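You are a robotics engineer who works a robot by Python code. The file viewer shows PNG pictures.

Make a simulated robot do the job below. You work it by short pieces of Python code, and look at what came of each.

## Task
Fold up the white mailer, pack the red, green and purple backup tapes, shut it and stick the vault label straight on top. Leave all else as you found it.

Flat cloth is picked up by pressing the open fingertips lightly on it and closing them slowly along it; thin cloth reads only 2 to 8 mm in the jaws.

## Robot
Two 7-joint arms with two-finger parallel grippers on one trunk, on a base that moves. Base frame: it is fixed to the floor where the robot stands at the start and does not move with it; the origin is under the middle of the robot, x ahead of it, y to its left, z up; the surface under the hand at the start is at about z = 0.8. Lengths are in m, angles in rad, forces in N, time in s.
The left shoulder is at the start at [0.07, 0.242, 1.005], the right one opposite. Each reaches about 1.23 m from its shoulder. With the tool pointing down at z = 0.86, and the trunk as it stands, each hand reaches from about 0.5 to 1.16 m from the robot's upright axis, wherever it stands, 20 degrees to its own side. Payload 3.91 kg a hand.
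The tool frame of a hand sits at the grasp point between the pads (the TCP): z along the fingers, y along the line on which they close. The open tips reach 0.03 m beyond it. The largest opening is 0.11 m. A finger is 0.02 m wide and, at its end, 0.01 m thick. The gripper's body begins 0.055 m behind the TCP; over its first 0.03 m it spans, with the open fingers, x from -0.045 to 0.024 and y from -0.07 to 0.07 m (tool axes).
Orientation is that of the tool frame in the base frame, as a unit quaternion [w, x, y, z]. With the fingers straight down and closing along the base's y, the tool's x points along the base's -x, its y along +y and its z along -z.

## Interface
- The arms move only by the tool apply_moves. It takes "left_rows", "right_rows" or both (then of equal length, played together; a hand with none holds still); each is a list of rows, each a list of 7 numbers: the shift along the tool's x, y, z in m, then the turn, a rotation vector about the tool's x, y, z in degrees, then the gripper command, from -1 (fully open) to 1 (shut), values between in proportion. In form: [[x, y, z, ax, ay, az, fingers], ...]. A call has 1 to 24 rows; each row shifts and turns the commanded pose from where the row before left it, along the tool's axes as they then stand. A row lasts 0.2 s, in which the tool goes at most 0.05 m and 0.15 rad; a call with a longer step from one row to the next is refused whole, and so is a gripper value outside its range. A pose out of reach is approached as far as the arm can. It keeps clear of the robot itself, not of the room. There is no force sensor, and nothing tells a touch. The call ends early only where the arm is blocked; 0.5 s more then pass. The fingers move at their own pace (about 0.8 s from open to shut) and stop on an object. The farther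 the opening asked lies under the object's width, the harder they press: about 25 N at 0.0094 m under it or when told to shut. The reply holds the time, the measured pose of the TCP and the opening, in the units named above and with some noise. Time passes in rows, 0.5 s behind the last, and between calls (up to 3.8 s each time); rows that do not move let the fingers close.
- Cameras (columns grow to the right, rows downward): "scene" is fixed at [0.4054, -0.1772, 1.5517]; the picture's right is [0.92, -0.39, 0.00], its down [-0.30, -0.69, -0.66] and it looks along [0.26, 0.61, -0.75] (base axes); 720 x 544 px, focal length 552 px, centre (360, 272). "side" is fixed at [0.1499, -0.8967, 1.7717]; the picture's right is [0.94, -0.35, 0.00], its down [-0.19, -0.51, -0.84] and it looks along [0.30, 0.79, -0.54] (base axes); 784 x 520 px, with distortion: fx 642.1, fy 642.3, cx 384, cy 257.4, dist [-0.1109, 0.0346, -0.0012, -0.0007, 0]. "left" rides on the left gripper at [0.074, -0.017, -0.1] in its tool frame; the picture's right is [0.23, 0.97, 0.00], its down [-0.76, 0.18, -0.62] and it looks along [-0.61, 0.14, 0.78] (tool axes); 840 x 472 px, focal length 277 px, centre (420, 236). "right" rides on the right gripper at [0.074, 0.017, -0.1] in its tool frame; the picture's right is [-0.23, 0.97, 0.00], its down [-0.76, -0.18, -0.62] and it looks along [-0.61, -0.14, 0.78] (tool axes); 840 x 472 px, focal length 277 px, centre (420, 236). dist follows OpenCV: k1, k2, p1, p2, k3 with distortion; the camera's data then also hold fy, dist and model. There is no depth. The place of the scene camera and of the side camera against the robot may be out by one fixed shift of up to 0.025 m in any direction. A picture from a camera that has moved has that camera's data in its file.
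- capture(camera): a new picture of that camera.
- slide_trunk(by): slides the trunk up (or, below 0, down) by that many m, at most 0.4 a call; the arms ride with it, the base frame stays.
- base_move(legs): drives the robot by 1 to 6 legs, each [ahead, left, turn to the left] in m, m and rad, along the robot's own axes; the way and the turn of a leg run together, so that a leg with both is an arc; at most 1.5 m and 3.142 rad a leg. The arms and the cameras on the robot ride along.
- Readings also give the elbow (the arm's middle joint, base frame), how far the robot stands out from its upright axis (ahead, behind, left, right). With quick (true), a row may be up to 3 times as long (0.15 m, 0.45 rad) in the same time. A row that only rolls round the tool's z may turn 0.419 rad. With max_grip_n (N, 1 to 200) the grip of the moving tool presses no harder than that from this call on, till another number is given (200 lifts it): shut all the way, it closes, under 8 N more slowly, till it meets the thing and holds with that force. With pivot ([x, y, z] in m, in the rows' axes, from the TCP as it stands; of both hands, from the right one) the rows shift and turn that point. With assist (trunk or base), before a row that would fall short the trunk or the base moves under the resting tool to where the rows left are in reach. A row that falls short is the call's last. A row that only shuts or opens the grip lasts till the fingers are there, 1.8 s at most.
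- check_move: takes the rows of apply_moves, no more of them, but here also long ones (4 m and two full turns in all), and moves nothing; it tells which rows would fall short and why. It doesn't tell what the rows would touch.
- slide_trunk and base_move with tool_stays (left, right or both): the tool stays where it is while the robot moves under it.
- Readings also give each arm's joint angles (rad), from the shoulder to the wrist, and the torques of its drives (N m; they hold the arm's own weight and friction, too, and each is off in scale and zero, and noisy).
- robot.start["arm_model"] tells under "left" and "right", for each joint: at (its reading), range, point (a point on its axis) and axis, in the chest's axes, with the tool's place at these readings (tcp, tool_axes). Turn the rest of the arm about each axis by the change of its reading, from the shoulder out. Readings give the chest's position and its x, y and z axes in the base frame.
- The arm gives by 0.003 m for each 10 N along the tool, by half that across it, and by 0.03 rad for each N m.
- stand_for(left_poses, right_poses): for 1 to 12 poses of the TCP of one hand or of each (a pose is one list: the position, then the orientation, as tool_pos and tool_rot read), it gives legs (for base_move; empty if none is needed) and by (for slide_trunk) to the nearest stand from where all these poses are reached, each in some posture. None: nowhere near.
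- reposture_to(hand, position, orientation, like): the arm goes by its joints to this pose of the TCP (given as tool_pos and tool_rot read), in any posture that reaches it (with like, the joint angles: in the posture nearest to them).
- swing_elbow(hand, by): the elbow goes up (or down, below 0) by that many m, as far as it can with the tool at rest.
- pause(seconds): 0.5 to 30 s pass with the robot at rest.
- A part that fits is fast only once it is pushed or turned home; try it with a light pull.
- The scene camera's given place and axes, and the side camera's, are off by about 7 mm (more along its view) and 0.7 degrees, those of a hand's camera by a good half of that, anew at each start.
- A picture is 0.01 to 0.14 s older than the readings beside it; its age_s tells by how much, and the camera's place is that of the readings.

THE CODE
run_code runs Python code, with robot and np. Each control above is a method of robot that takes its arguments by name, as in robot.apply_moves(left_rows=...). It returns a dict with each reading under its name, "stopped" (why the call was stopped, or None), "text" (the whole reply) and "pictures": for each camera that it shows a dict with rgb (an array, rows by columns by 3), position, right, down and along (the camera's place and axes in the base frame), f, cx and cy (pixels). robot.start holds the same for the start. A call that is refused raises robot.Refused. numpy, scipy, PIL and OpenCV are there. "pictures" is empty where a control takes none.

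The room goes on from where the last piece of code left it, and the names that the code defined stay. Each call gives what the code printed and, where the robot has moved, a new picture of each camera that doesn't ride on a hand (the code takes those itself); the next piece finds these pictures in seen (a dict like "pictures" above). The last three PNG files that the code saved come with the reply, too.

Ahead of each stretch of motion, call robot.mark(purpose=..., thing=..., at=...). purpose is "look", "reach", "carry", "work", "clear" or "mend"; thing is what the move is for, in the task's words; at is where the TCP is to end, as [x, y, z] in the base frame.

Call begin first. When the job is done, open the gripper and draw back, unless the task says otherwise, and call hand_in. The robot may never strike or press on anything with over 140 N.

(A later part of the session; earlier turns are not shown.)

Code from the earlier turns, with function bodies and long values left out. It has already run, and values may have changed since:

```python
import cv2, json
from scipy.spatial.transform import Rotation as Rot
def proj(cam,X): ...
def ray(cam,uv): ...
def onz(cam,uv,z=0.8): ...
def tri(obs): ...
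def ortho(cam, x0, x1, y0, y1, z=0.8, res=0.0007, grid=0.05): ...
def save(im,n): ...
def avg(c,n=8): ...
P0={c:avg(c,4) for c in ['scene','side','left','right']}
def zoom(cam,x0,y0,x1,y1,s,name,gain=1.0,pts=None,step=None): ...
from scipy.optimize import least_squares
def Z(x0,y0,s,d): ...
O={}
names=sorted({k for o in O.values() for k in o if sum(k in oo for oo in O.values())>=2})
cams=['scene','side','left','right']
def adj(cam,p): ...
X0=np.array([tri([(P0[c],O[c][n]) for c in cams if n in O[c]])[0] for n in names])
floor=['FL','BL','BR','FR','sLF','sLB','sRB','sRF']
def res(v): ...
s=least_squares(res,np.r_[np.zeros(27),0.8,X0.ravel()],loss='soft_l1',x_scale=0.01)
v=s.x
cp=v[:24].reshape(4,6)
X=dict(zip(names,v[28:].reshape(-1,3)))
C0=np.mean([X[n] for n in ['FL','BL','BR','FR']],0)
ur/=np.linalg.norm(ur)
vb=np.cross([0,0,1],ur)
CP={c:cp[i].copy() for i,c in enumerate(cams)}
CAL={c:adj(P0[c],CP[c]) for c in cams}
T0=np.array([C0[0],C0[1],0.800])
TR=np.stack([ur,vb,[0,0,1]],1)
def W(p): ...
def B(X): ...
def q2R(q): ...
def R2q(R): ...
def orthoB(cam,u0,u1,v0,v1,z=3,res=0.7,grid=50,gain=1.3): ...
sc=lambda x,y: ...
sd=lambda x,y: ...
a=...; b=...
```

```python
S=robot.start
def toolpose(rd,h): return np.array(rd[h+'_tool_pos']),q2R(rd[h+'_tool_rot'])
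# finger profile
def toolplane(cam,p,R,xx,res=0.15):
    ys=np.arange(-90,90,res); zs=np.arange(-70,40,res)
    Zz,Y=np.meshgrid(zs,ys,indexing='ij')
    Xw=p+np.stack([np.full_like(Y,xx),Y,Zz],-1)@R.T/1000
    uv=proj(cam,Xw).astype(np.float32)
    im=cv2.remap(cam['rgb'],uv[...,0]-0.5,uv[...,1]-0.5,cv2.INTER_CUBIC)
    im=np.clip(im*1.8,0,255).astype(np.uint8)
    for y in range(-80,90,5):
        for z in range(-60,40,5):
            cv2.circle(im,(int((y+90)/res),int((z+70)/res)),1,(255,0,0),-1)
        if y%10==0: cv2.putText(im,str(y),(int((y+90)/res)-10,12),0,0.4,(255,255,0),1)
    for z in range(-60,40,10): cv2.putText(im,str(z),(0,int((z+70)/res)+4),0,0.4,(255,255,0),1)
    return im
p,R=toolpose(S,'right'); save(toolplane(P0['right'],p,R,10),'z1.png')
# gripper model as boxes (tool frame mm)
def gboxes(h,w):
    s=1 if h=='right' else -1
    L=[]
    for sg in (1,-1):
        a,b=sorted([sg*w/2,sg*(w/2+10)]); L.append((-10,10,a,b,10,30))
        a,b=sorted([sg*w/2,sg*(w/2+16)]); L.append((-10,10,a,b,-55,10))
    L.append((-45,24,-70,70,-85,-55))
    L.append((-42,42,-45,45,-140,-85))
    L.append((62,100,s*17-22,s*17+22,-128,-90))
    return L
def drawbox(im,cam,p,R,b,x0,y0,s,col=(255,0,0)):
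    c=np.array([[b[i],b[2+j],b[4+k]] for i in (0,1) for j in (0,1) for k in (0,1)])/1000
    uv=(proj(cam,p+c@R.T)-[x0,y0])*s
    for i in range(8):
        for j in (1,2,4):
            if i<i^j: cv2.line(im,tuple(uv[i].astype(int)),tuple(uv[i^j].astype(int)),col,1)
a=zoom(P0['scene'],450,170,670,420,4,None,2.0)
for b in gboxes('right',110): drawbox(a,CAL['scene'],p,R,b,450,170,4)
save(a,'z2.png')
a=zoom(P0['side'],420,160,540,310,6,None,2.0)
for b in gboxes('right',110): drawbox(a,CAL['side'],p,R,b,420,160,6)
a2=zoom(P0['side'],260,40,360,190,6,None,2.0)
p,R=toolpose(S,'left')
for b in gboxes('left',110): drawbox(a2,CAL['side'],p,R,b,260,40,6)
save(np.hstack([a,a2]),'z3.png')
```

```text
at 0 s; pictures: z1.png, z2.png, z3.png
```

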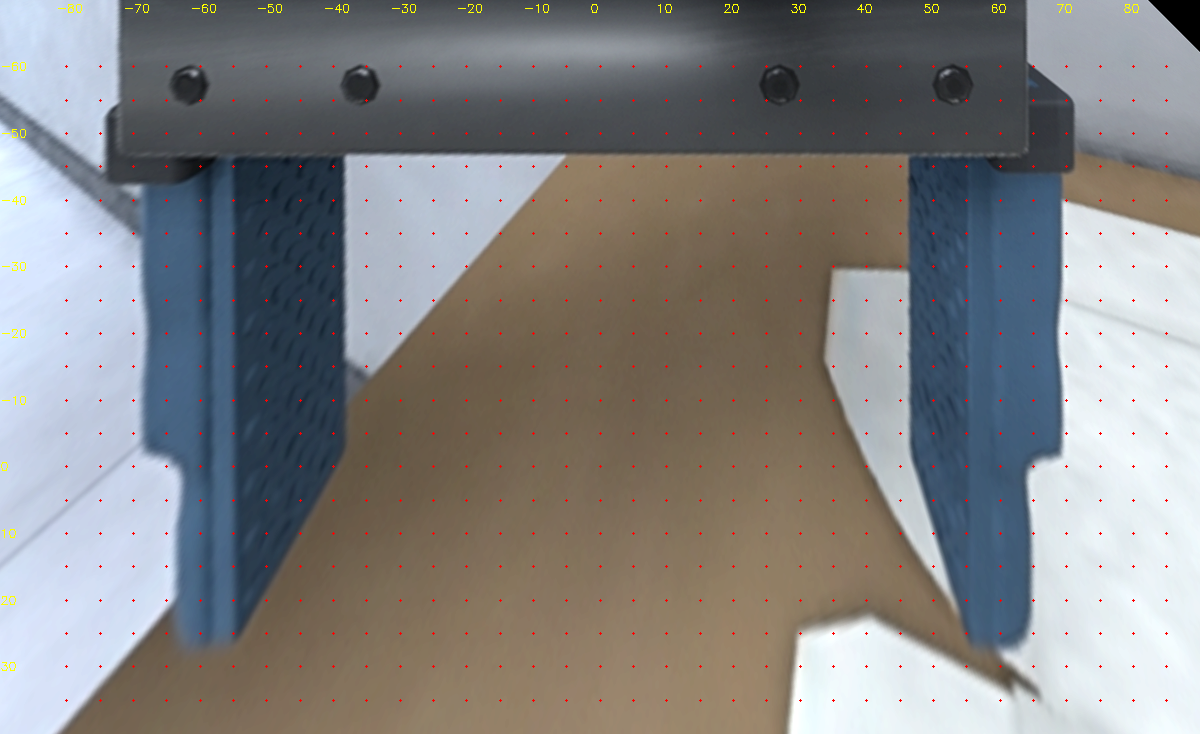

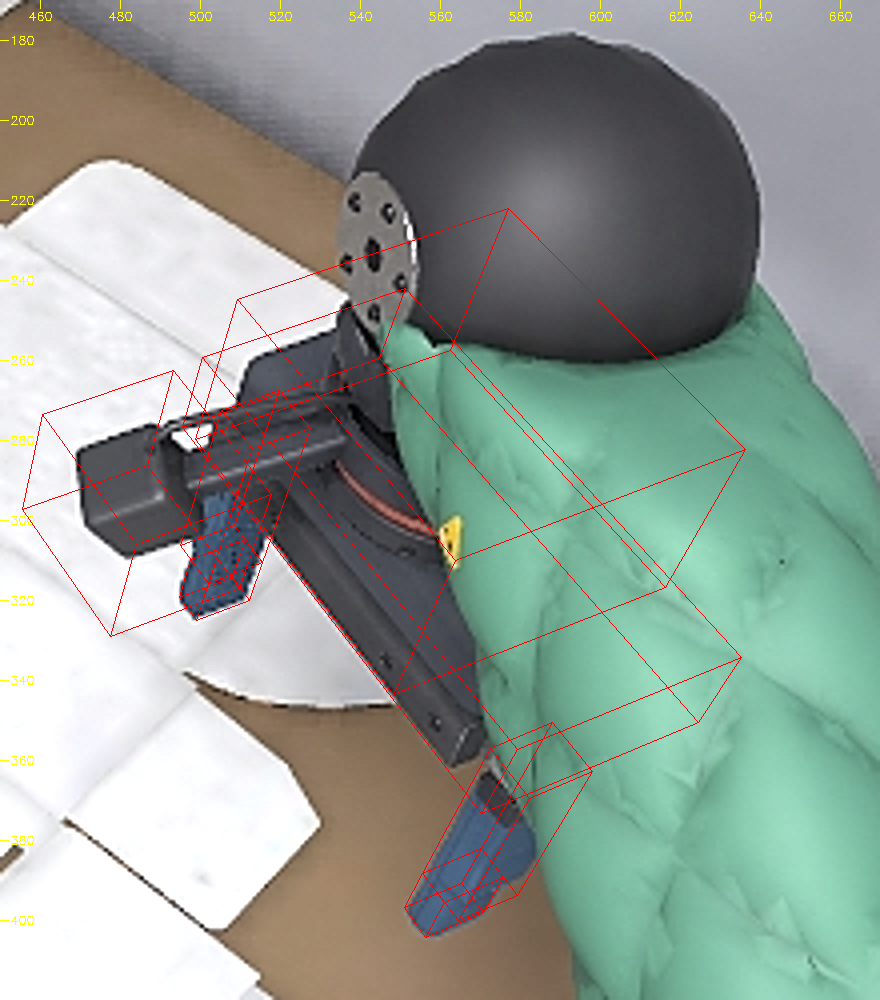

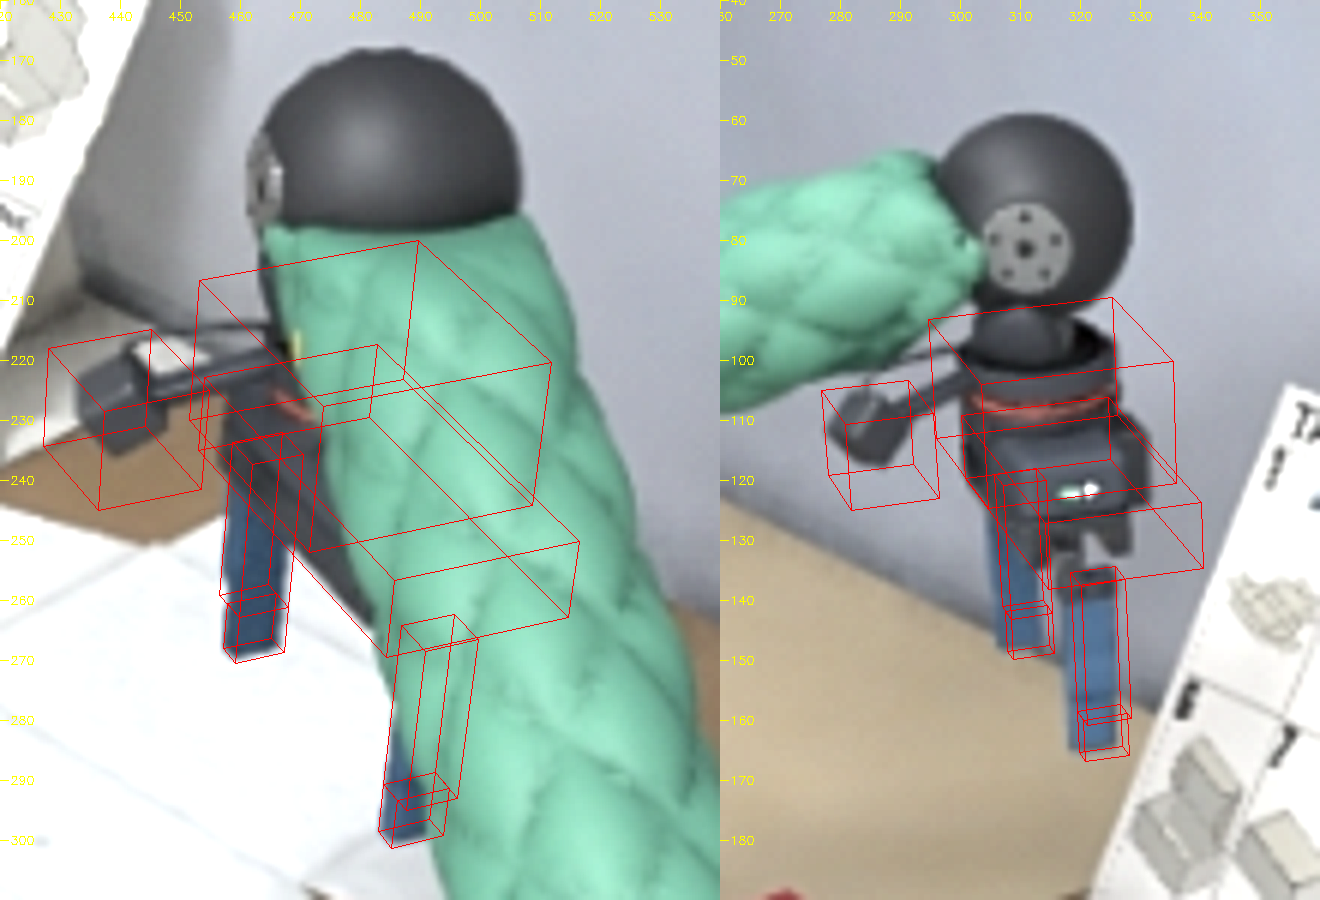

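```python
AM=S['arm_model']
def rodr(a,t):
    a=np.asarray(a,float);a=a/np.linalg.norm(a);K=np.array([[0,-a[2],a[1]],[a[2],0,-a[0]],[-a[1],a[0],0]])
    return np.eye(3)+np.sin(t)*K+(1-np.cos(t))*K@K
def fk(h,q):
    m=AM[h];R=np.eye(3);t=np.zeros(3);pts=[];axs=[]
    for i in range(7):
        p=np.array(m['point'][i]);a=np.array(m['axis'][i])
        pts.append(R@p+t);axs.append(R@a)
        Ri=rodr(a,q[i]-m['at'][i]); t=t+R@(p-Ri@p); R=R@Ri
    return R@np.array(m['tcp'])+t, R@np.array(m['tool_axes']).T, np.array(pts),np.array(axs)
CH=np.array(S['chest position']);CR=np.array(S['chest axes']).T
for h in ['left','right']:
    p,R,pts,_=fk(h,AM[h]['at']); print(CH+CR@p,S[h+'_tool_pos'],CH+CR@pts[3])
def ik(h,pw,Rw,q0,ch=None,cr=None,iters=120,center=0.05):
    ch=CH if ch is None else ch; cr=CR if cr is None else cr
    pt=cr.T@(pw-ch);Rt=cr.T@Rw;q=np.array(q0,float);rg=np.array(AM[h]['range']);mid=rg.mean(1);hw=(rg[:,1]-rg[:,0])/2
    for it in range(iters):
        p,R,pts,axs=fk(h,q)
        e=np.r_[pt-p,0.3*Rot.from_matrix(Rt@R.T).as_rotvec()]
        J=np.vstack([np.cross(axs,p-pts).T,0.3*axs.T])
        Ji=J.T@np.linalg.inv(J@J.T+1e-4*np.eye(6))
        g=-((q-mid)/hw)**7/hw
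        dq=Ji@e+(np.eye(7)-Ji@J)@g*(center if it<iters-10 else 0)
        q=np.clip(q+np.clip(dq,-.2,.2),rg[:,0],rg[:,1])
    return q,np.linalg.norm(e),np.min(np.minimum(q-rg[:,0],rg[:,1]-q)),ch+cr@pts[3]
U=np.array([1.,0,0]);V=np.array([0,1.,0]);Zv=np.array([0,0,1.])
def RB(z,x):
    # orientation in table frame from finger direction z and camera side x
    z=np.array(z,float);z/=np.linalg.norm(z);x=np.array(x,float);x-=z*(x@z);x/=np.linalg.norm(x)
    return np.stack([x,np.cross(z,x),z],1)
d2r=np.pi/180
def sn(a):return np.sin(a*d2r)
def cs(a):return np.cos(a*d2r)
keys={'left':[('tuck',(-60,348,30),RB((0,-.05,-1),U)),('tuck up',(-60,-20,300),RB((0,.3,-1),U)),('front',(-80,-115,30),RB((0,.05,-1),U)),('front25',(-80,-115,70),RB((0,.4,-1),U)),('front over',(-80,-40,70),RB((0,-.5,-1),U)),('ear',(-185,30,70),RB((.5,0,-1),U)),('side',(-255,0,30),RB((0.05,0,-1),-V)),('side in',(-110,0,70),RB((0,0,-1),-V)),('tape',(-565,0,100),RB((0,0,-1),-V)),('label',(-300,80,75),RB((0,1,-.2),Zv))],
'right':[('hold45',(55,0,25),RB((0,1,-1),-V)),('hold0',(60,0,33),RB((0,0,-1),-V)),('ear',(185,30,70),RB((-.5,0,-1),-U)),('side',(255,0,30),RB((-0.05,0,-1),-V)),('side in',(110,0,70),RB((0,0,-1),-V))]}
for dz in [0,0.15,0.25,0.35]:
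    print('dz',dz)
    for h in keys:
        q=AM[h]['at']
        for n,p,R in keys[h]:
            q,e,m,el=ik(h,W(p),TR@R,q,CH+[0,0,dz])
            print(' ',h,n,'err %.3f margin %.2f'%(e,m),q.round(2),B(el).round(0))
```

```text
[0.5535 0.6486 1.0895] [0.5628, 0.6532, 1.081] [0.089  0.7686 1.1326]
[0.728  0.0513 1.0199] [0.7365, 0.0563, 1.0137] [ 0.5893 -0.3964  1.0317]
dz 0
  left tuck err 0.000 margin 0.07 [-1.08  2.48  0.7   1.31  2.16 -1.23  2.3 ] [-354.  -12.  388.]
  left tuck up err 0.000 margin 0.08 [-0.26  2.3   0.65  2.22  2.01 -1.29  2.92] [-525. -242.  562.]
  left front err 0.026 margin 0.00 [-0.42  2.57  0.2   2.5   1.88 -0.6   3.  ] [-397. -190.  607.]
  left front25 err 0.103 margin 0.00 [-1.15  1.97  1.3   2.51  1.35 -1.58  3.  ] [-577. -113.  296.]
  left front over err 0.000 margin 0.28 [-0.76  2.19  0.65  2.15  2.3  -1.33  2.72] [-517. -113.  426.]
  left ear err 0.000 margin 0.31 [-0.35  1.71  0.35  2.21  1.93 -1.1   2.55] [-684. -249.  274.]
  left side err 0.000 margin 0.24 [-0.4   1.63  0.41  2.28  1.64 -1.49  1.1 ] [-693. -258.  236.]
  left side in err 0.000 margin 0.26 [-0.61  2.13  0.56  2.26  1.85 -1.19  1.32] [-554. -151.  435.]
  left tape err 0.258 margin 0.41 [-0.21  1.73  0.16  2.11  1.45 -1.59  0.92] [-699. -270.  181.]
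  left label err 0.000 margin 0.05 [-0.21  2.18 -0.41  2.47 -0.19 -1.2  -0.73] [-595. -249.  490.]
  right hold45 err 0.000 margin 0.40 [ 1.64  0.28 -1.73  2.12 -2.38  1.38 -1.54] [ 541. -226.  238.]
  right hold0 err 0.000 margin 0.48 [ 1.64  0.22 -1.61  1.81 -1.51  1.53 -1.93] [ 514. -209.  242.]
  right ear err 0.000 margin 0.72 [ 1.7   0.51 -1.67  1.79 -1.16  1.16 -0.75] [ 636. -310.  266.]
  right side err 0.000 margin 0.51 [ 1.63  0.55 -1.62  1.87 -1.5   1.5  -2.19] [ 649. -320.  233.]
  right side in err 0.000 margin 0.53 [ 1.76  0.3  -1.68  1.83 -1.41  1.48 -2.  ] [ 548. -239.  300.]
dz 0.15
  left tuck err 0.040 margin 0.00 [-1.15  2.57  0.51  1.27  2.3  -0.97  2.22] [-311.    7.  514.]
  left tuck up err 0.008 margin 0.00 [-0.28  2.55  0.3   2.35  1.88 -0.8   3.  ] [-423. -245.  782.]
  left front err 0.119 margin 0.00 [-1.15  2.09  0.83  2.46  1.26 -1.19  3.  ] [-533.  -77.  451.]
  left front25 err 0.183 margin 0.00 [-1.15  2.05  1.    2.51  0.98 -1.47  3.  ] [-546.  -87.  450.]
  left front over err 0.000 margin 0.22 [-0.93  2.3   0.5   2.12  2.21 -1.04  2.65] [-457.  -61.  552.]
  left ear err 0.000 margin 0.33 [-0.55  1.9   0.13  2.18  1.89 -0.66  2.45] [-639. -199.  488.]
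  left side err 0.000 margin 0.27 [-0.6   1.82  0.17  2.24  1.48 -1.05  1.15] [-656. -209.  451.]
  left side in err 0.000 margin 0.27 [-0.83  2.23  0.43  2.24  1.62 -0.92  1.43] [-499.  -92.  561.]
  left tape err 0.000 margin 0.50 [ 0.43  2.06 -0.98  2.02  1.82 -0.95  0.4 ] [-694. -393.  572.]
  left label err 0.000 margin 0.14 [ 1.5   1.6  -2.12  2.35  2.72  1.17  1.96] [-709. -291.  335.]
  right hold45 err 0.000 margin 0.24 [ 1.5   0.25 -1.91  2.04 -2.62  1.31 -1.44] [ 527. -218.  305.]
  right hold0 err 0.000 margin 0.59 [ 1.49  0.21 -1.73  1.78 -1.69  1.41 -1.93] [ 508. -207.  305.]
  right ear err 0.000 margin 0.74 [ 1.39  0.51 -1.56  1.77 -1.43  1.17 -0.75] [ 634. -312.  269.]
  right side err 0.000 margin 0.67 [ 1.51  0.53 -1.75  1.84 -1.65  1.34 -2.19] [ 642. -313.  319.]
  right side in err 0.000 margin 0.61 [ 1.57  0.29 -1.75  1.82 -1.61  1.39 -1.98] [ 546. -228.  350.]
dz 0.25
  left tuck err 0.147 margin 0.00 [-1.15  2.57  0.43  1.23  2.38 -0.84  2.17] [-313.    7.  612.]
  left tuck up err 0.066 margin 0.00 [-1.11  2.04  1.11  2.39  1.39 -1.41  3.  ] [-553.  -97.  565.]
  left front err 0.203 margin 0.00 [-1.15  2.18  0.75  2.4   1.07 -1.12  3.  ] [-495.  -54.  565.]
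  left front25 err 0.277 margin 0.00 [-1.15  2.14  0.92  2.51  0.78 -1.49  3.  ] [-512.  -64.  563.]
  left front over err 0.000 margin 0.06 [-1.09  2.39  0.44  2.06  2.17 -0.87  2.61] [-406.  -22.  614.]
  left ear err 0.000 margin 0.33 [-0.83  2.04  0.14  2.12  1.92 -0.38  2.38] [-581. -133.  596.]
  left side err 0.000 margin 0.28 [-0.87  2.03  0.14  2.16  1.39 -0.72  1.28] [-581. -129.  585.]
  left side in err 0.000 margin 0.14 [-1.01  2.31  0.39  2.18  1.46 -0.76  1.54] [-450.  -46.  624.]
  left tape err 0.000 margin 0.53 [ 0.05  2.03 -0.87  1.97  1.82 -0.68  0.43] [-667. -307.  672.]
  left label err 0.000 margin 0.29 [ 1.04  1.48 -1.85  2.22  2.56  1.24  2.12] [-683. -243.  403.]
  right hold45 err 0.000 margin 0.10 [ 1.4   0.22 -2.    1.95 -2.76  1.25 -1.38] [ 511. -219.  346.]
  right hold0 err 0.000 margin 0.59 [ 1.4   0.19 -1.82  1.71 -1.78  1.32 -1.94] [ 496. -208.  355.]
  right ear err 0.000 margin 0.81 [ 1.24  0.49 -1.54  1.71 -1.55  1.14 -0.8 ] [ 620. -323.  295.]
  right side err 0.000 margin 0.71 [ 1.44  0.49 -1.85  1.77 -1.73  1.22 -2.2 ] [ 628. -304.  380.]
  right side in err 0.000 margin 0.67 [ 1.46  0.27 -1.82  1.77 -1.73  1.32 -1.98] [ 537. -227.  388.]
dz 0.35
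  left tuck err 0.260 margin 0.00 [-1.15  2.57  0.38  1.19  2.45 -0.72  2.12] [-315.    7.  711.]
  left tuck up err 0.190 margin 0.00 [-0.65  2.57 -0.07  2.41  2.86  0.23  2.1 ] [-375. -110.  892.]
  left front err 0.141 margin 0.00 [-1.15  2.57 -0.    2.28  2.86  0.49  1.83] [-328.    6.  706.]
  left front25 err 0.206 margin 0.00 [-1.15  2.57  0.18  2.45  2.86  1.03  1.33] [-321.    7.  708.]
  left front over err 0.042 margin 0.00 [-1.15  2.57  0.3   1.96  2.34 -0.64  2.44] [-317.    7.  710.]
  left ear err 0.000 margin 0.06 [-1.1   2.16  0.18  2.01  2.08 -0.16  2.21] [-518.  -69.  663.]
  left side err 0.000 margin 0.02 [-1.14  2.21  0.15  2.05  1.24 -0.47  1.48] [-497.  -54.  660.]
  left side in err 0.012 margin 0.00 [-1.15  2.48  0.29  2.08  1.32 -0.54  1.72] [-363.   -2.  699.]
  left tape err 0.000 margin 0.15 [-0.9   2.41 -0.65  1.89  0.74  0.22  1.86] [-443.  -63.  772.]
  left label err 0.000 margin 0.45 [-0.34  1.11 -0.35  2.06  2.38  0.98  1.86] [-675. -375.  307.]
  right hold45 err 0.001 margin 0.00 [ 1.34  0.15 -2.14  1.82 -2.86  1.16 -1.26] [ 480. -211.  412.]
  right hold0 err 0.000 margin 0.54 [ 1.36  0.13 -1.97  1.61 -1.81  1.16 -1.95] [ 469. -201.  429.]
  right ear err 0.000 margin 0.86 [ 1.19  0.46 -1.65  1.61 -1.57  1.02 -0.88] [ 604. -321.  365.]
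  right side err 0.000 margin 0.62 [ 1.37  0.44 -1.95  1.66 -1.79  1.09 -2.21] [ 606. -292.  439.]
  right side in err 0.000 margin 0.65 [ 1.35  0.25 -1.88  1.68 -1.83  1.24 -2.  ] [ 521. -230.  429.]
at 0 s; pictures: none, as the robot has not moved
```

```python
from scipy.interpolate import PchipInterpolator, CubicSpline
from scipy.spatial.transform import Slerp
def orth(R): u,_,vt=np.linalg.svd(R); return u@vt
RD=S
cmd={h:[B(S[h+'_tool_pos']),TR.T@q2R([0,0,1,0]),110.] for h in ['left','right']}   # table frame, mm
def meas(h,rd=None):
    rd=rd or RD; return B(rd[h+'_tool_pos']),TR.T@q2R(rd[h+'_tool_rot']),rd[h+'_width']*1000
def g2c(w): return float(np.clip(1-2*w/110,-1,1))
def ang(Ra,Rb): return np.linalg.norm(Rot.from_matrix(Ra.T@Rb).as_rotvec())
def path(h,wps,n=None,v=40,w=0.125,ease=True,start=None):
    """smooth path through waypoints (p,R,width); None keeps the value. returns n poses"""
    K=[list(start or cmd[h])]
    for wp in wps:
        wp=list(wp)+[None]*(3-len(wp))
        K.append([K[-1][i] if wp[i] is None else (np.array(wp[i],float) if i<2 else float(wp[i])) for i in range(3)])
    c=[max(np.linalg.norm(b[0]-a[0])/v,ang(a[1],b[1])/w,0.3) for a,b in zip(K,K[1:])]
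    t=np.r_[0,np.cumsum(c)]
    if n is None: n=int(np.ceil(t[-1]*1.08))+(1 if ease else 0)
    sp=np.ones(n)
    if ease and n>=4: sp[0]=0.55; sp[-1]=0.45
    s=np.minimum(np.cumsum(sp)/sp.sum()*t[-1],t[-1])
    Pp=PchipInterpolator(t,np.array([k[0] for k in K]))(s)
    Rr=Slerp(t,Rot.from_matrix([k[1] for k in K]))(s).as_matrix()
    G=np.interp(s,t,[k[2] for k in K])
    return [[Pp[i],Rr[i],G[i]] for i in range(n)]
def torows(h,poses):
    p,R,_=cmd[h];rows=[]
    for q,Q,g in poses:
        rows.append([float(x) for x in np.r_[R.T@(np.asarray(q)-p)/1000,np.degrees(Rot.from_matrix(R.T@Q).as_rotvec()),g2c(g)]]);p,R=np.asarray(q),Q
    return rows
def show(hs=('left','right')):
    for h in hs:
        p,R,w=meas(h); print(h,'at',p.round(1),'err',(p-cmd[h][0]).round(2),'rot err',np.degrees(Rot.from_matrix(R@cmd[h][1].T).as_rotvec()).round(2),'w %.1f'%w,'q',np.round(RD[h+'_joint angles'],2),'elbow',B(RD[h+'_elbow']).round(0))
def pad(L,R):
    if L and R:
        n=max(len(L),len(R)); L=L+[L[-1]]*(n-len(L)); R=R+[R[-1]]*(n-len(R))
    return L,R
def check(L=None,R=None):
    L,R=pad(L,R);kw={}
    if L: kw['left_rows']=torows('left',L)
    if R: kw['right_rows']=torows('right',R)
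    r=robot.check_move(**kw); print(r['text']); return r
LOG=[]
def go(L=None,R=None,quiet=False,**opt):
    global RD
    L,R=pad(L,R);n=len(L or R)
    for d in (('left',L),('right',R)):
        if d[1]:
            rr=np.array(torows(*d))
            assert np.linalg.norm(rr[:,:3],axis=1).max()<=0.05 and np.radians(np.linalg.norm(rr[:,3:6],axis=1)).max()<=0.15,(d[0],np.linalg.norm(rr[:,:3],axis=1).max(),np.radians(np.linalg.norm(rr[:,3:6],axis=1)).max())
    for i in range(0,n,24):
        kw=dict(opt)
        if L: kw['left_rows']=torows('left',L[i:i+24])
        if R: kw['right_rows']=torows('right',R[i:i+24])
        RD=robot.apply_moves(**kw); LOG.append(RD)
        for h,Pz in (('left',L),('right',R)):
            if Pz: k=Pz[i:i+24][-1]; cmd[h]=[np.array(k[0],float),np.array(k[1]),k[2]]
        if RD['stopped']:
            print('STOPPED',RD['stopped']); print(RD['text']); show(); raise RuntimeError('stopped')
    if not quiet: print('t',RD['clock']); show()
    return RD
def mark(pu,th,p): robot.mark(purpose=pu,thing=th,at=[float(x) for x in W(p)])
TIP=28.5
def tcp_for(pt,R,off): return np.array(pt,float)-R@np.array(off,float)
def Rax(a,deg): return rodr(a,deg*d2r)
def cam(c,n=1):
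    p=avg(c,n) if n>1 else robot.capture(camera=c)['pictures'][c]
    if c in ('scene','side'): return adj(p,CP[c])
    return p
Xc,e=tri([(CAL['scene'],(461,60)),(CAL['side'],(451,144))]);print('card top',B(Xc),e)
Rh=RB((0,sn(35),-cs(35)),-V)
pRh=tcp_for((45,-10,3),Rh,(10,0,TIP))
Lt=RB((0,-sn(2.5),-cs(2.5)),-U)
print(Lt,Rh,pRh)
pLt=tcp_for((-70,403,0),Lt,(0,np.sign(Lt[1,1])*55,TIP));print(pLt,cmd)
Lp=path('left',[((-210,150,200),Slerp([0,1],Rot.from_matrix([cmd['left'][1],Lt]))(0.55).as_matrix()),((-80,320,90),Lt),(pLt+[0,0,12],Lt)],n=16)
Rp=path('right',[(pRh+[10,-3,50],Rh),(pRh+[0,0,8],Rh)],n=16)
check(Lp,Rp)
```

```text
card top [-221.7859  433.6051  260.0372] [array([-0.4,  0.4]), array([ 0.2, -0.2])]
[[-1.      0.      0.    ]
 [ 0.      0.999  -0.0436]
 [ 0.     -0.0436 -0.999 ]] [[ 0.     -1.      0.    ]
 [-0.8192  0.      0.5736]
 [-0.5736 -0.     -0.8192]] [ 45.     -18.1554  32.0816]
[-70.     349.2955  30.8719] {'left': [array([-413.3059,  107.4389,  281.    ]), array([[-0.3633, -0.9317,  0.    ],
       [-0.9317,  0.3633,  0.    ],
       [ 0.    ,  0.    , -1.    ]]), 110.0], 'right': [array([205.9124,  52.393 , 213.7   ]), array([[-0.3633, -0.9317,  0.    ],
       [-0.9317,  0.3633,  0.    ],
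       [ 0.    ,  0.    , -1.    ]]), 110.0]}
every row is in reach
at 0 s; pictures: scene, side
```

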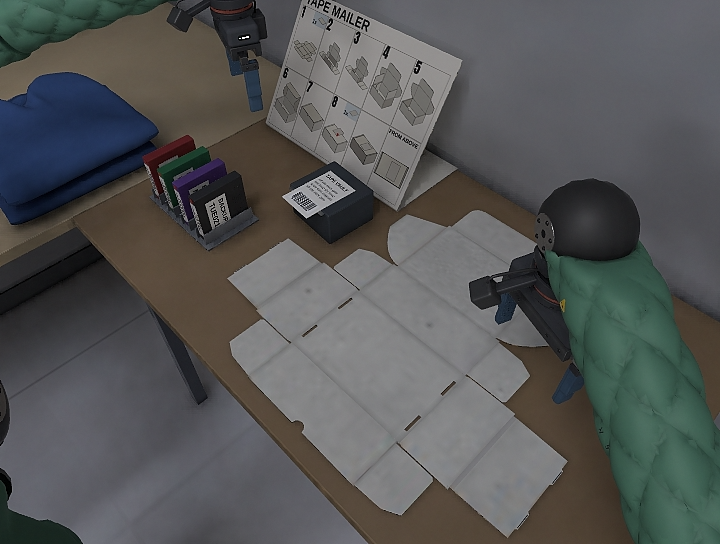

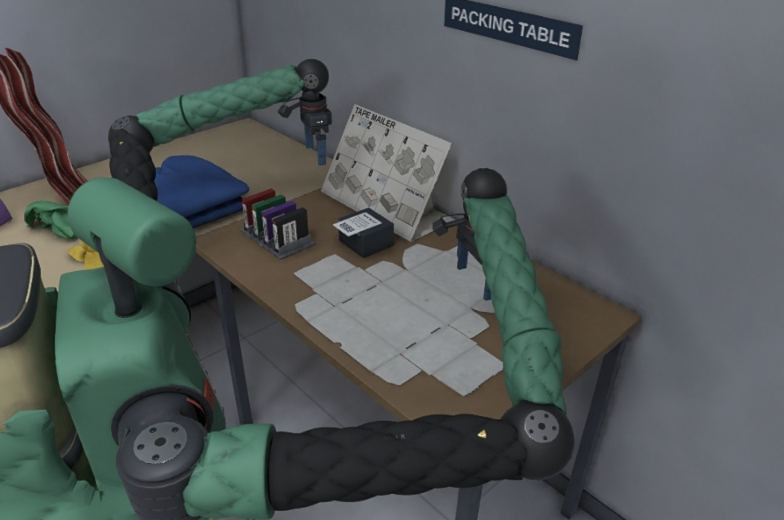

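```python
mark('reach','white mailer',pLt+[0,0,12])
go(Lp,Rp)
cl=cam('left');cr=cam('right')
save(cl['rgb'],'l.png');save(cr['rgb'],'r.png')
save(orthoB(cl,-200,150,200,480,res=0.3,grid=20),'o1.png')
```

```text
t 4.5
left at [-69.7 346.4  44.2] err [ 0.31 -2.87  1.33] rot err [ 0.02 -0.02  0.39] w 110.0 q [-1.04  2.44  0.72  1.36  2.12 -1.24 -0.81] elbow [-378.  -24.  399.]
right at [ 45.8 -19.2  40.6] err [ 0.75 -1.05  0.52] rot err [ 0.07  0.04 -0.02] w 110.0 q [ 1.57  0.27 -1.58  2.12 -2.19  1.51 -1.64] elbow [ 537. -224.  208.]
at 4 s; pictures: scene, side, l.png, r.png, o1.png
```

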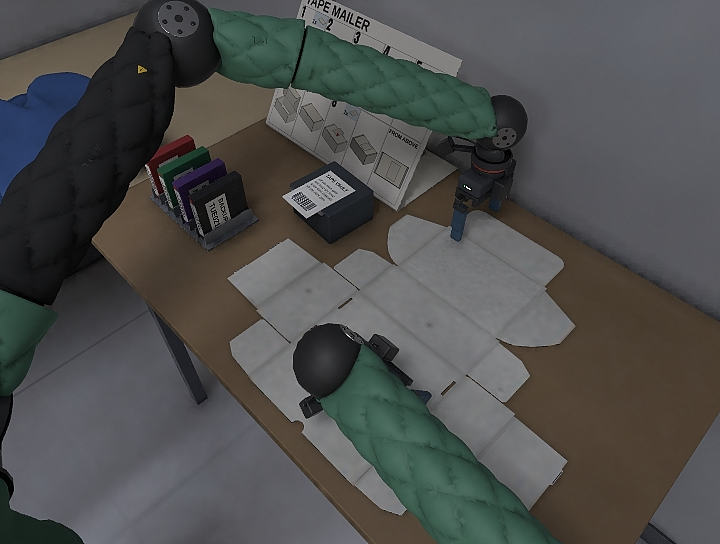

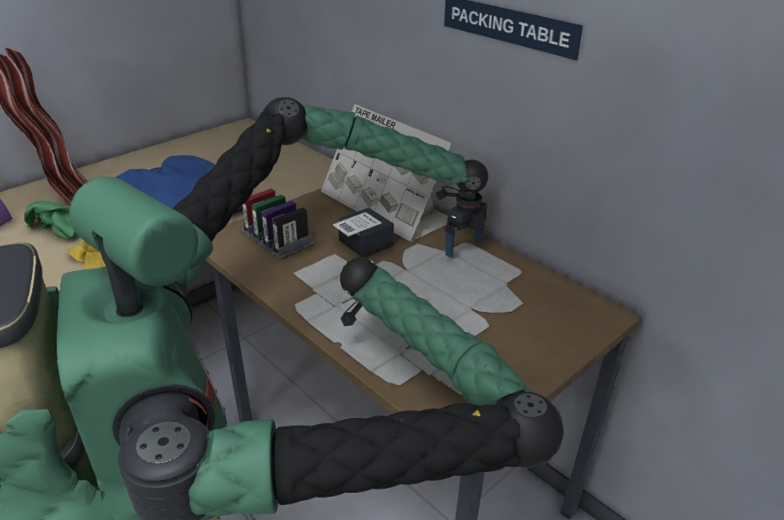

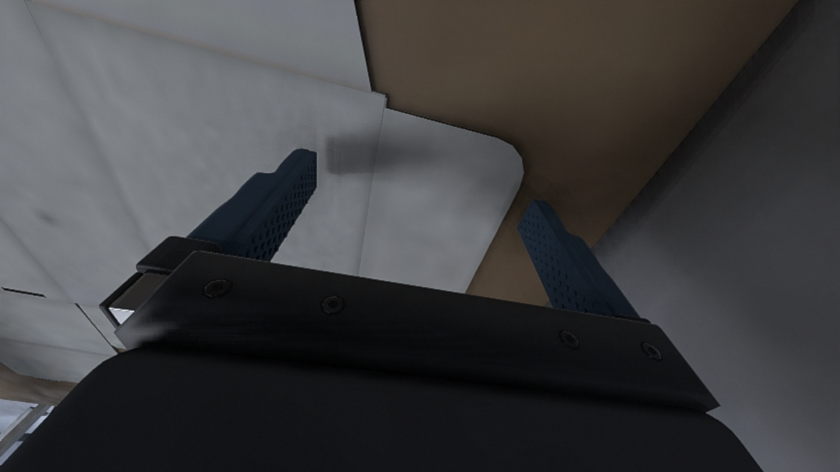

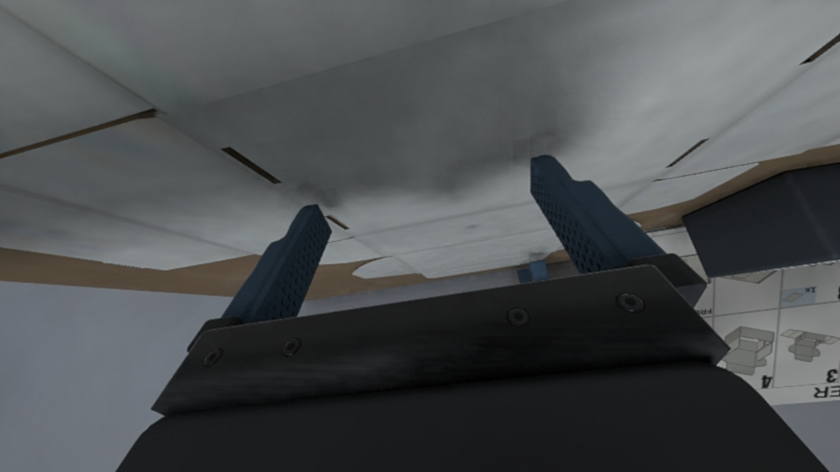

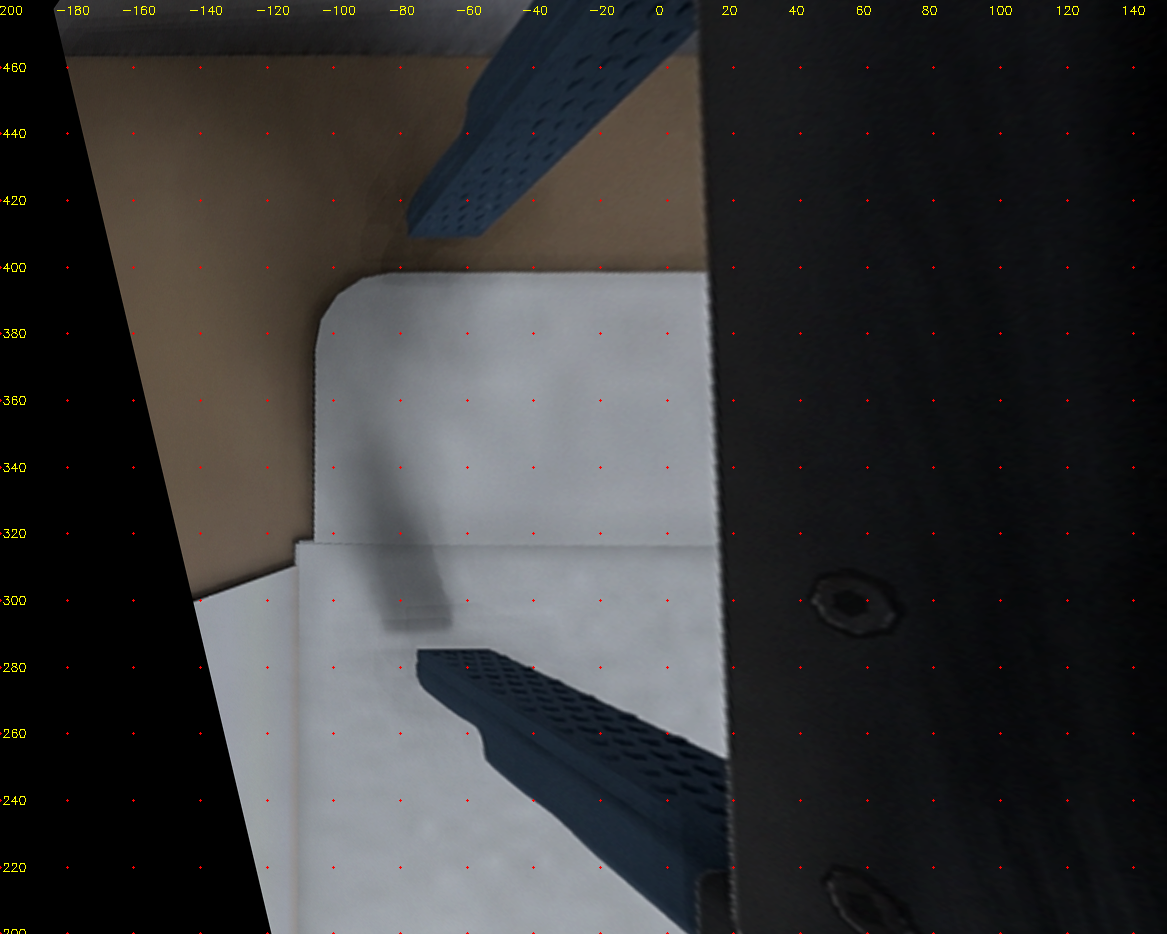

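```python
r=robot.capture(camera='left');print(r.keys(),r['text'])
def rest(n=1):
    global RD
    for i in range(n):
        RD=robot.pause(seconds=0.5); show()
for h in ['left','right']:
    p,R=toolpose(S,h); print(h,R.T@(P0[h]['position']-p),R.T@P0[h]['right'],R.T@P0[h]['down'],R.T@P0[h]['along'])
    L=np.array([robot.capture(camera=h)['pictures'][h]['position'] for i in range(6)]);print(B(L).round(2))
rest(2)
```

```text
dict_keys(['stopped', 'text', 'taken', 'pictures']) taken
left [ 0.0755 -0.0171 -0.1016] [ 0.2236  0.9747 -0.0004] [-0.7629  0.1747 -0.6225] [-0.6067  0.1395  0.7826]
[[-144.07  331.85  144.8 ]
 [-144.07  331.85  144.8 ]
 [-144.07  331.85  144.8 ]
 [-144.07  331.85  144.8 ]
 [-144.07  331.85  144.8 ]
 [-144.07  331.85  144.8 ]]
right [ 0.0734  0.0163 -0.0991] [-0.2272  0.9738  0.0013] [-0.7626 -0.1771 -0.6221] [-0.6056 -0.1423  0.7829]
[[  29.7  -138.53   79.8 ]
 [  29.7  -138.53   79.8 ]
 [  29.7  -138.53   79.8 ]
 [  29.7  -138.53   79.8 ]
 [  29.7  -138.53   79.8 ]
 [  29.7  -138.53   79.8 ]]
left at [-69.7 346.5  43.9] err [ 0.35 -2.78  1.03] rot err [ 0.02 -0.02  0.39] w 110.0 q [-1.04  2.44  0.72  1.36  2.12 -1.24 -0.81] elbow [-378.  -24.  399.]
right at [ 45.7 -19.   40.3] err [ 0.73 -0.83  0.22] rot err [ 0.07  0.04 -0.02] w 110.0 q [ 1.57  0.27 -1.58  2.12 -2.19  1.51 -1.64] elbow [ 537. -224.  208.]
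left at [-69.7 346.6  43.9] err [ 0.29 -2.65  1.03] rot err [ 0.02 -0.02  0.39] w 110.0 q [-1.04  2.44  0.72  1.36  2.12 -1.24 -0.81] elbow [-378.  -24.  399.]
right at [ 45.6 -18.9  40.3] err [ 0.64 -0.79  0.22] rot err [ 0.07  0.04 -0.02] w 110.0 q [ 1.57  0.27 -1.58  2.12 -2.19  1.51 -1.64] elbow [ 537. -224.  208.]
at 5 s; pictures: scene, side
```

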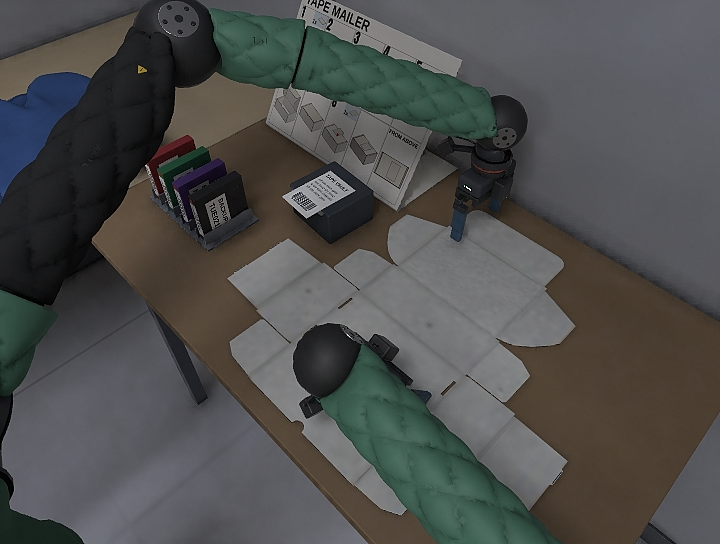

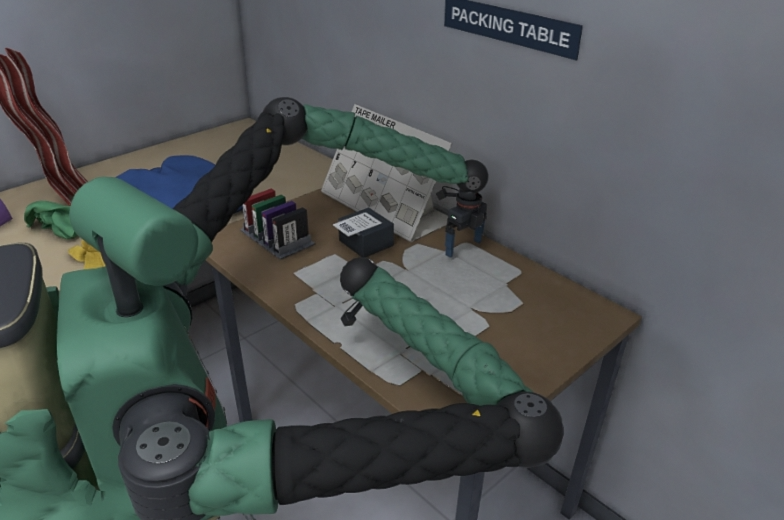

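```python
def mv(h,d=(0,0,0),n=3,g=None,R=None):
    return path(h,[(cmd[h][0]+np.array(d,float),R,g)],n=n)
def force(h,rd,rd0):
    q=np.array(rd[h+'_joint angles']);p,R,pts,axs=fk(h,q)
    J=np.vstack([np.cross(axs,p-pts).T,axs.T]); dt=np.array(rd[h+'_joint torques'])-np.array(rd0[h+'_joint torques'])
    F=np.linalg.lstsq(J[:3].T,dt,rcond=None)[0]
    return (TR.T@np.array(rd['chest axes']).T@F).round(1),dt.round(2)
RD0=RD
mark('reach','white mailer',pLt)
go(path('left',[(pLt+[0,1.5,-1.5],)],n=4),path('right',[(pRh+[0,0,-4],)],n=4))
print(force('left',RD,RD0),force('right',RD,RD0))
cl=cam('left');cr=cam('right')
print(B(cl['position'])-meas('left')[1]@[74,-17,-100],B(cr['position'])-meas('right')[1]@[74,17,-100])
zoom(cl,260,100,640,320,4,'z1.png',2.5);zoom(cr,240,100,640,300,4,'z2.png',2.0)
```

```text
t 6.5
left at [-70.5 347.3  32.7] err [-0.53 -3.51  3.33] rot err [ 0.24 -0.15  0.14] w 110.0 q [-1.06  2.44  0.72  1.35  2.12 -1.22 -0.82] elbow [-376.  -20.  392.]
right at [ 45.8 -19.2  33.3] err [ 0.84 -1.09  5.22] rot err [ 0.33  0.03 -0.12] w 110.0 q [ 1.57  0.27 -1.59  2.12 -2.21  1.5  -1.64] elbow [ 536. -224.  204.]
(array([-0.2,  1. , -3.4]), array([-2.84, -0.38, -1.42, -0.06,  0.36, -0.38,  0.17])) (array([ -0.8,  -3.4, -13.6]), array([-8.17, -0.98, -7.35,  1.76,  2.14, -0.21,  0.19]))
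[-69.4721 347.9492  32.0028] [ 46.924  -18.9748  32.1926]
at 6 s; pictures: scene, side, z1.png, z2.png
```

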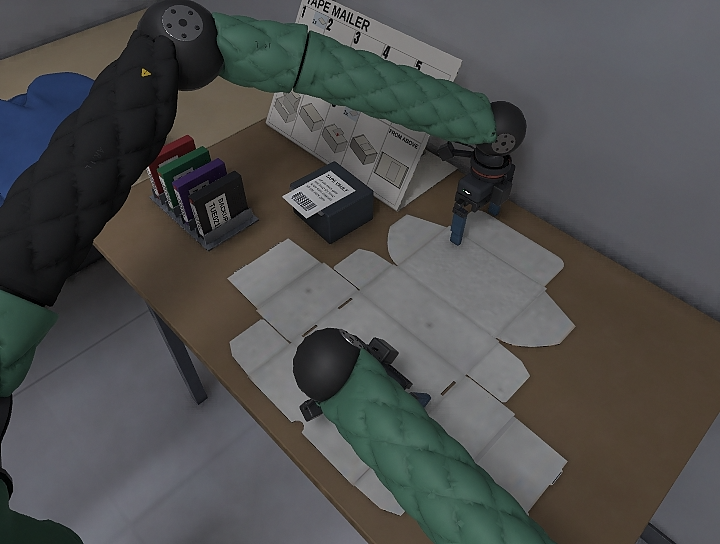

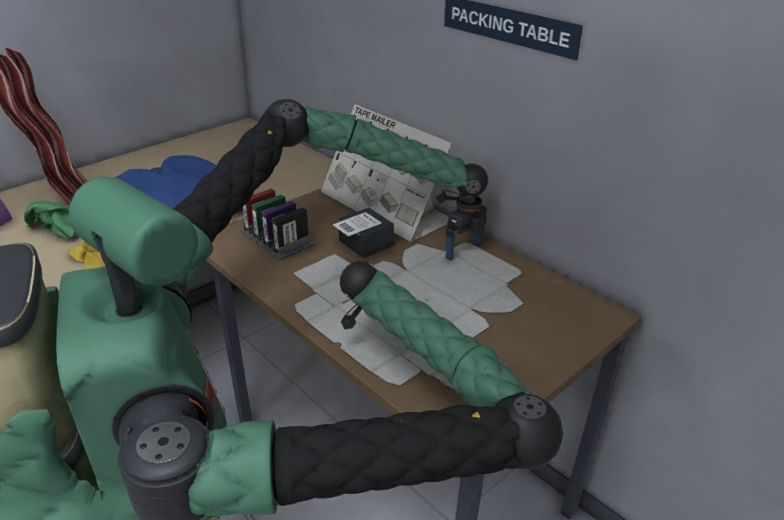

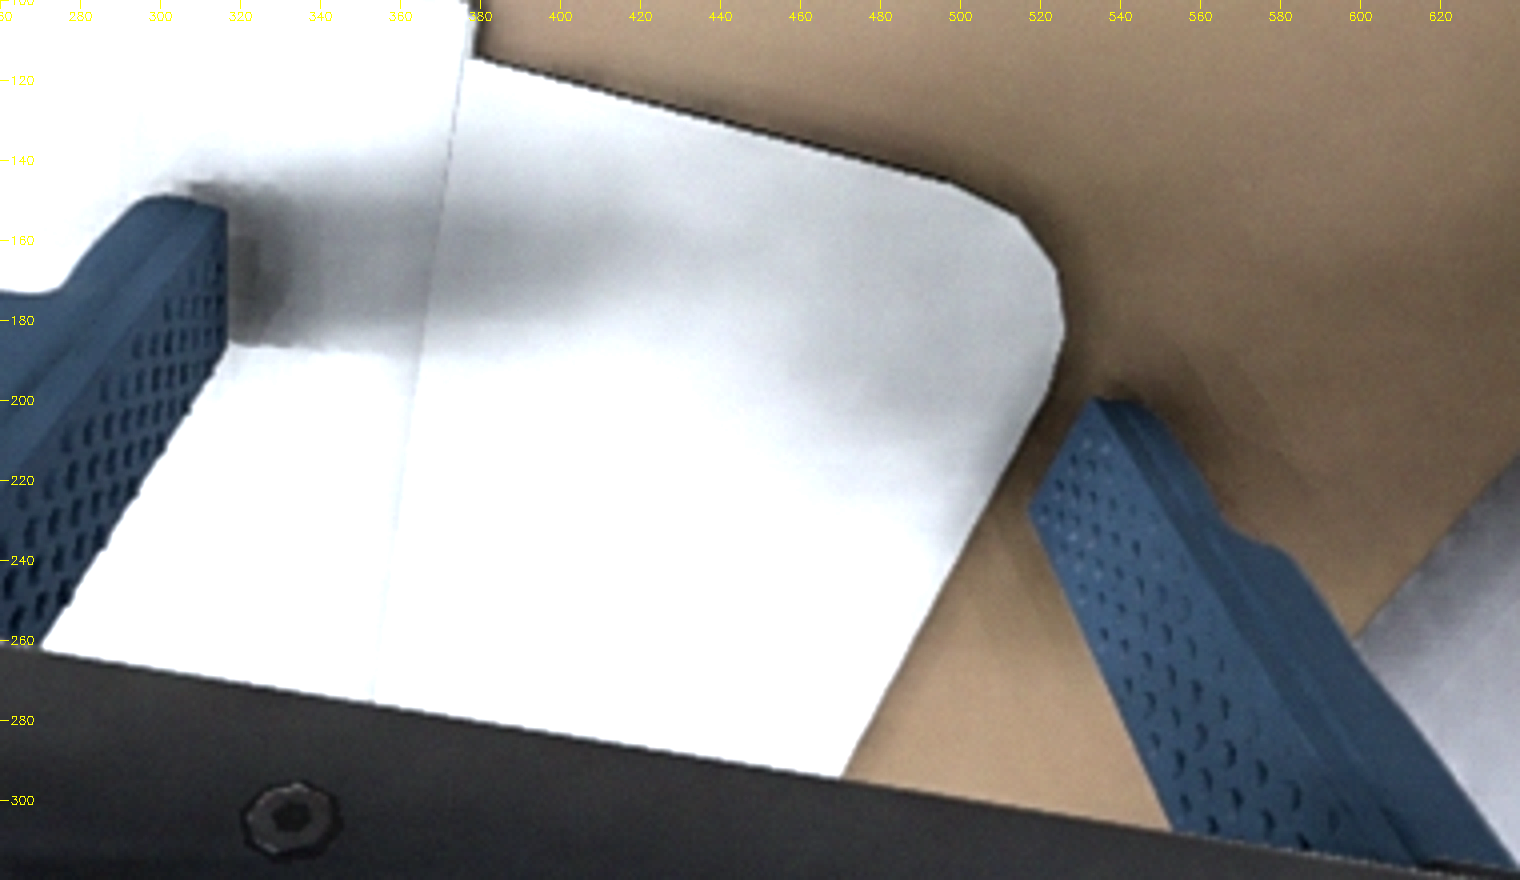

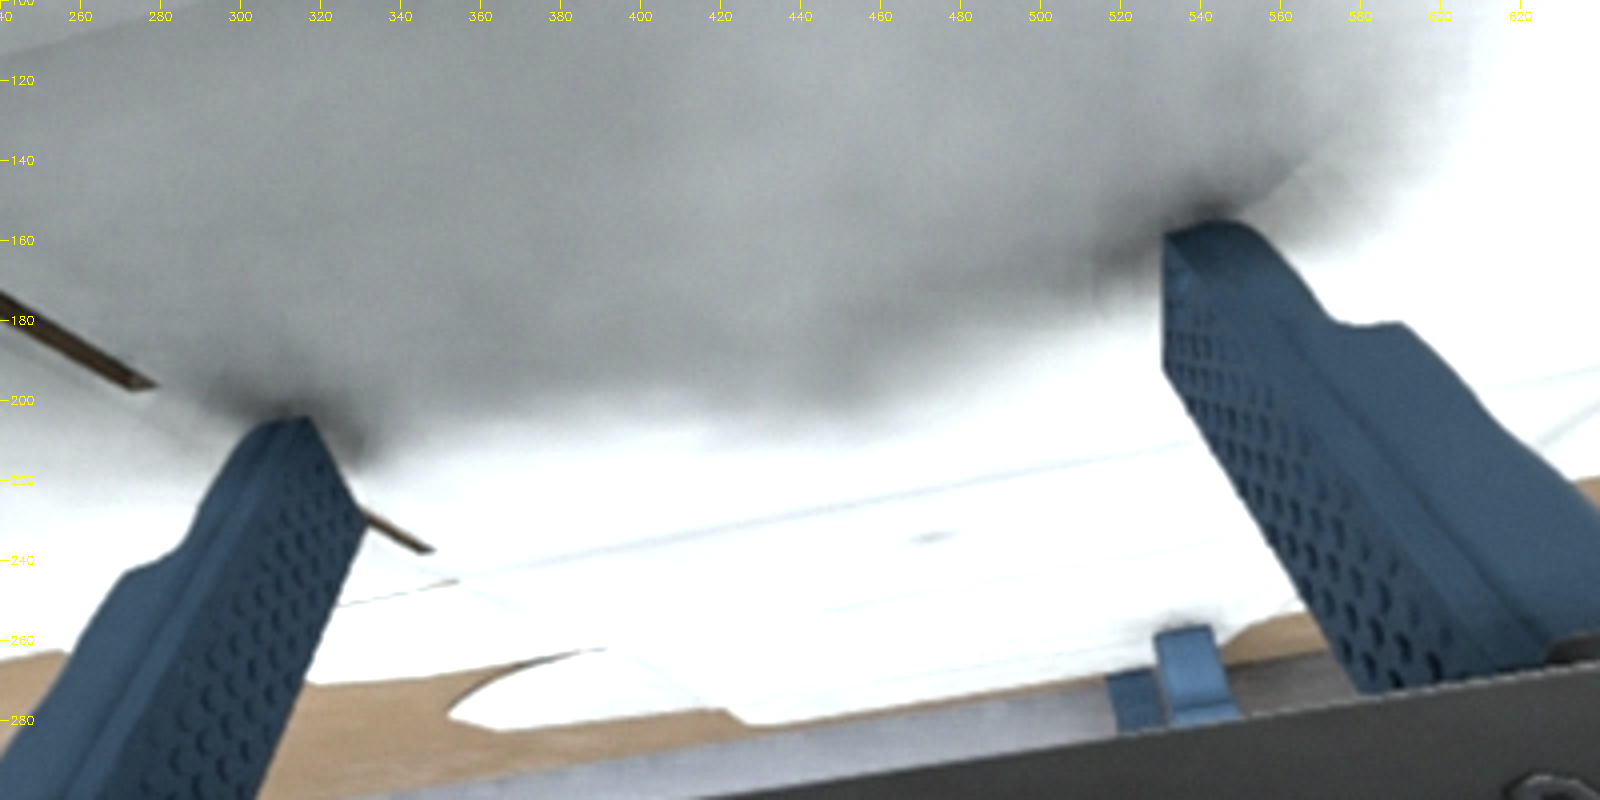

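```python
TIP=30
mark('work','white mailer',cmd['left'][0])
go(mv('left',(0,0,0.8),1),mv('right',(0,0,-1.5),1),quiet=True)
go([[cmd['left'][0],cmd['left'][1],0]],max_grip_n=6)
print(force('left',RD,RD0),force('right',RD,RD0))
cl=cam('left');cr=cam('right')
zoom(cl,260,100,640,320,4,'z1.png',1.8)
```

```text
t 12.1
left at [-71.5 350.6  32.3] err [-1.51 -0.23  2.13] rot err [0.4  0.23 0.13] w 85.9 q [-1.06  2.45  0.72  1.34  2.12 -1.23 -0.82] elbow [-374.  -21.  390.]
right at [ 45.1 -21.5  32.5] err [ 0.07 -3.36  5.92] rot err [ 0.31 -0.07  0.21] w 109.9 q [ 1.57  0.28 -1.59  2.13 -2.21  1.5  -1.64] elbow [ 538. -224.  205.]
(array([ 2.4, -6. , -0.7]), array([-1.79,  1.73,  1.55,  3.14,  1.45, -0.94, -0.16])) (array([ -0.2,   3. , -17.1]), array([-8.81,  0.61, -8.88, -1.57,  1.6 , -0.14,  0.17]))
at 13 s; pictures: scene, side, z1.png
```

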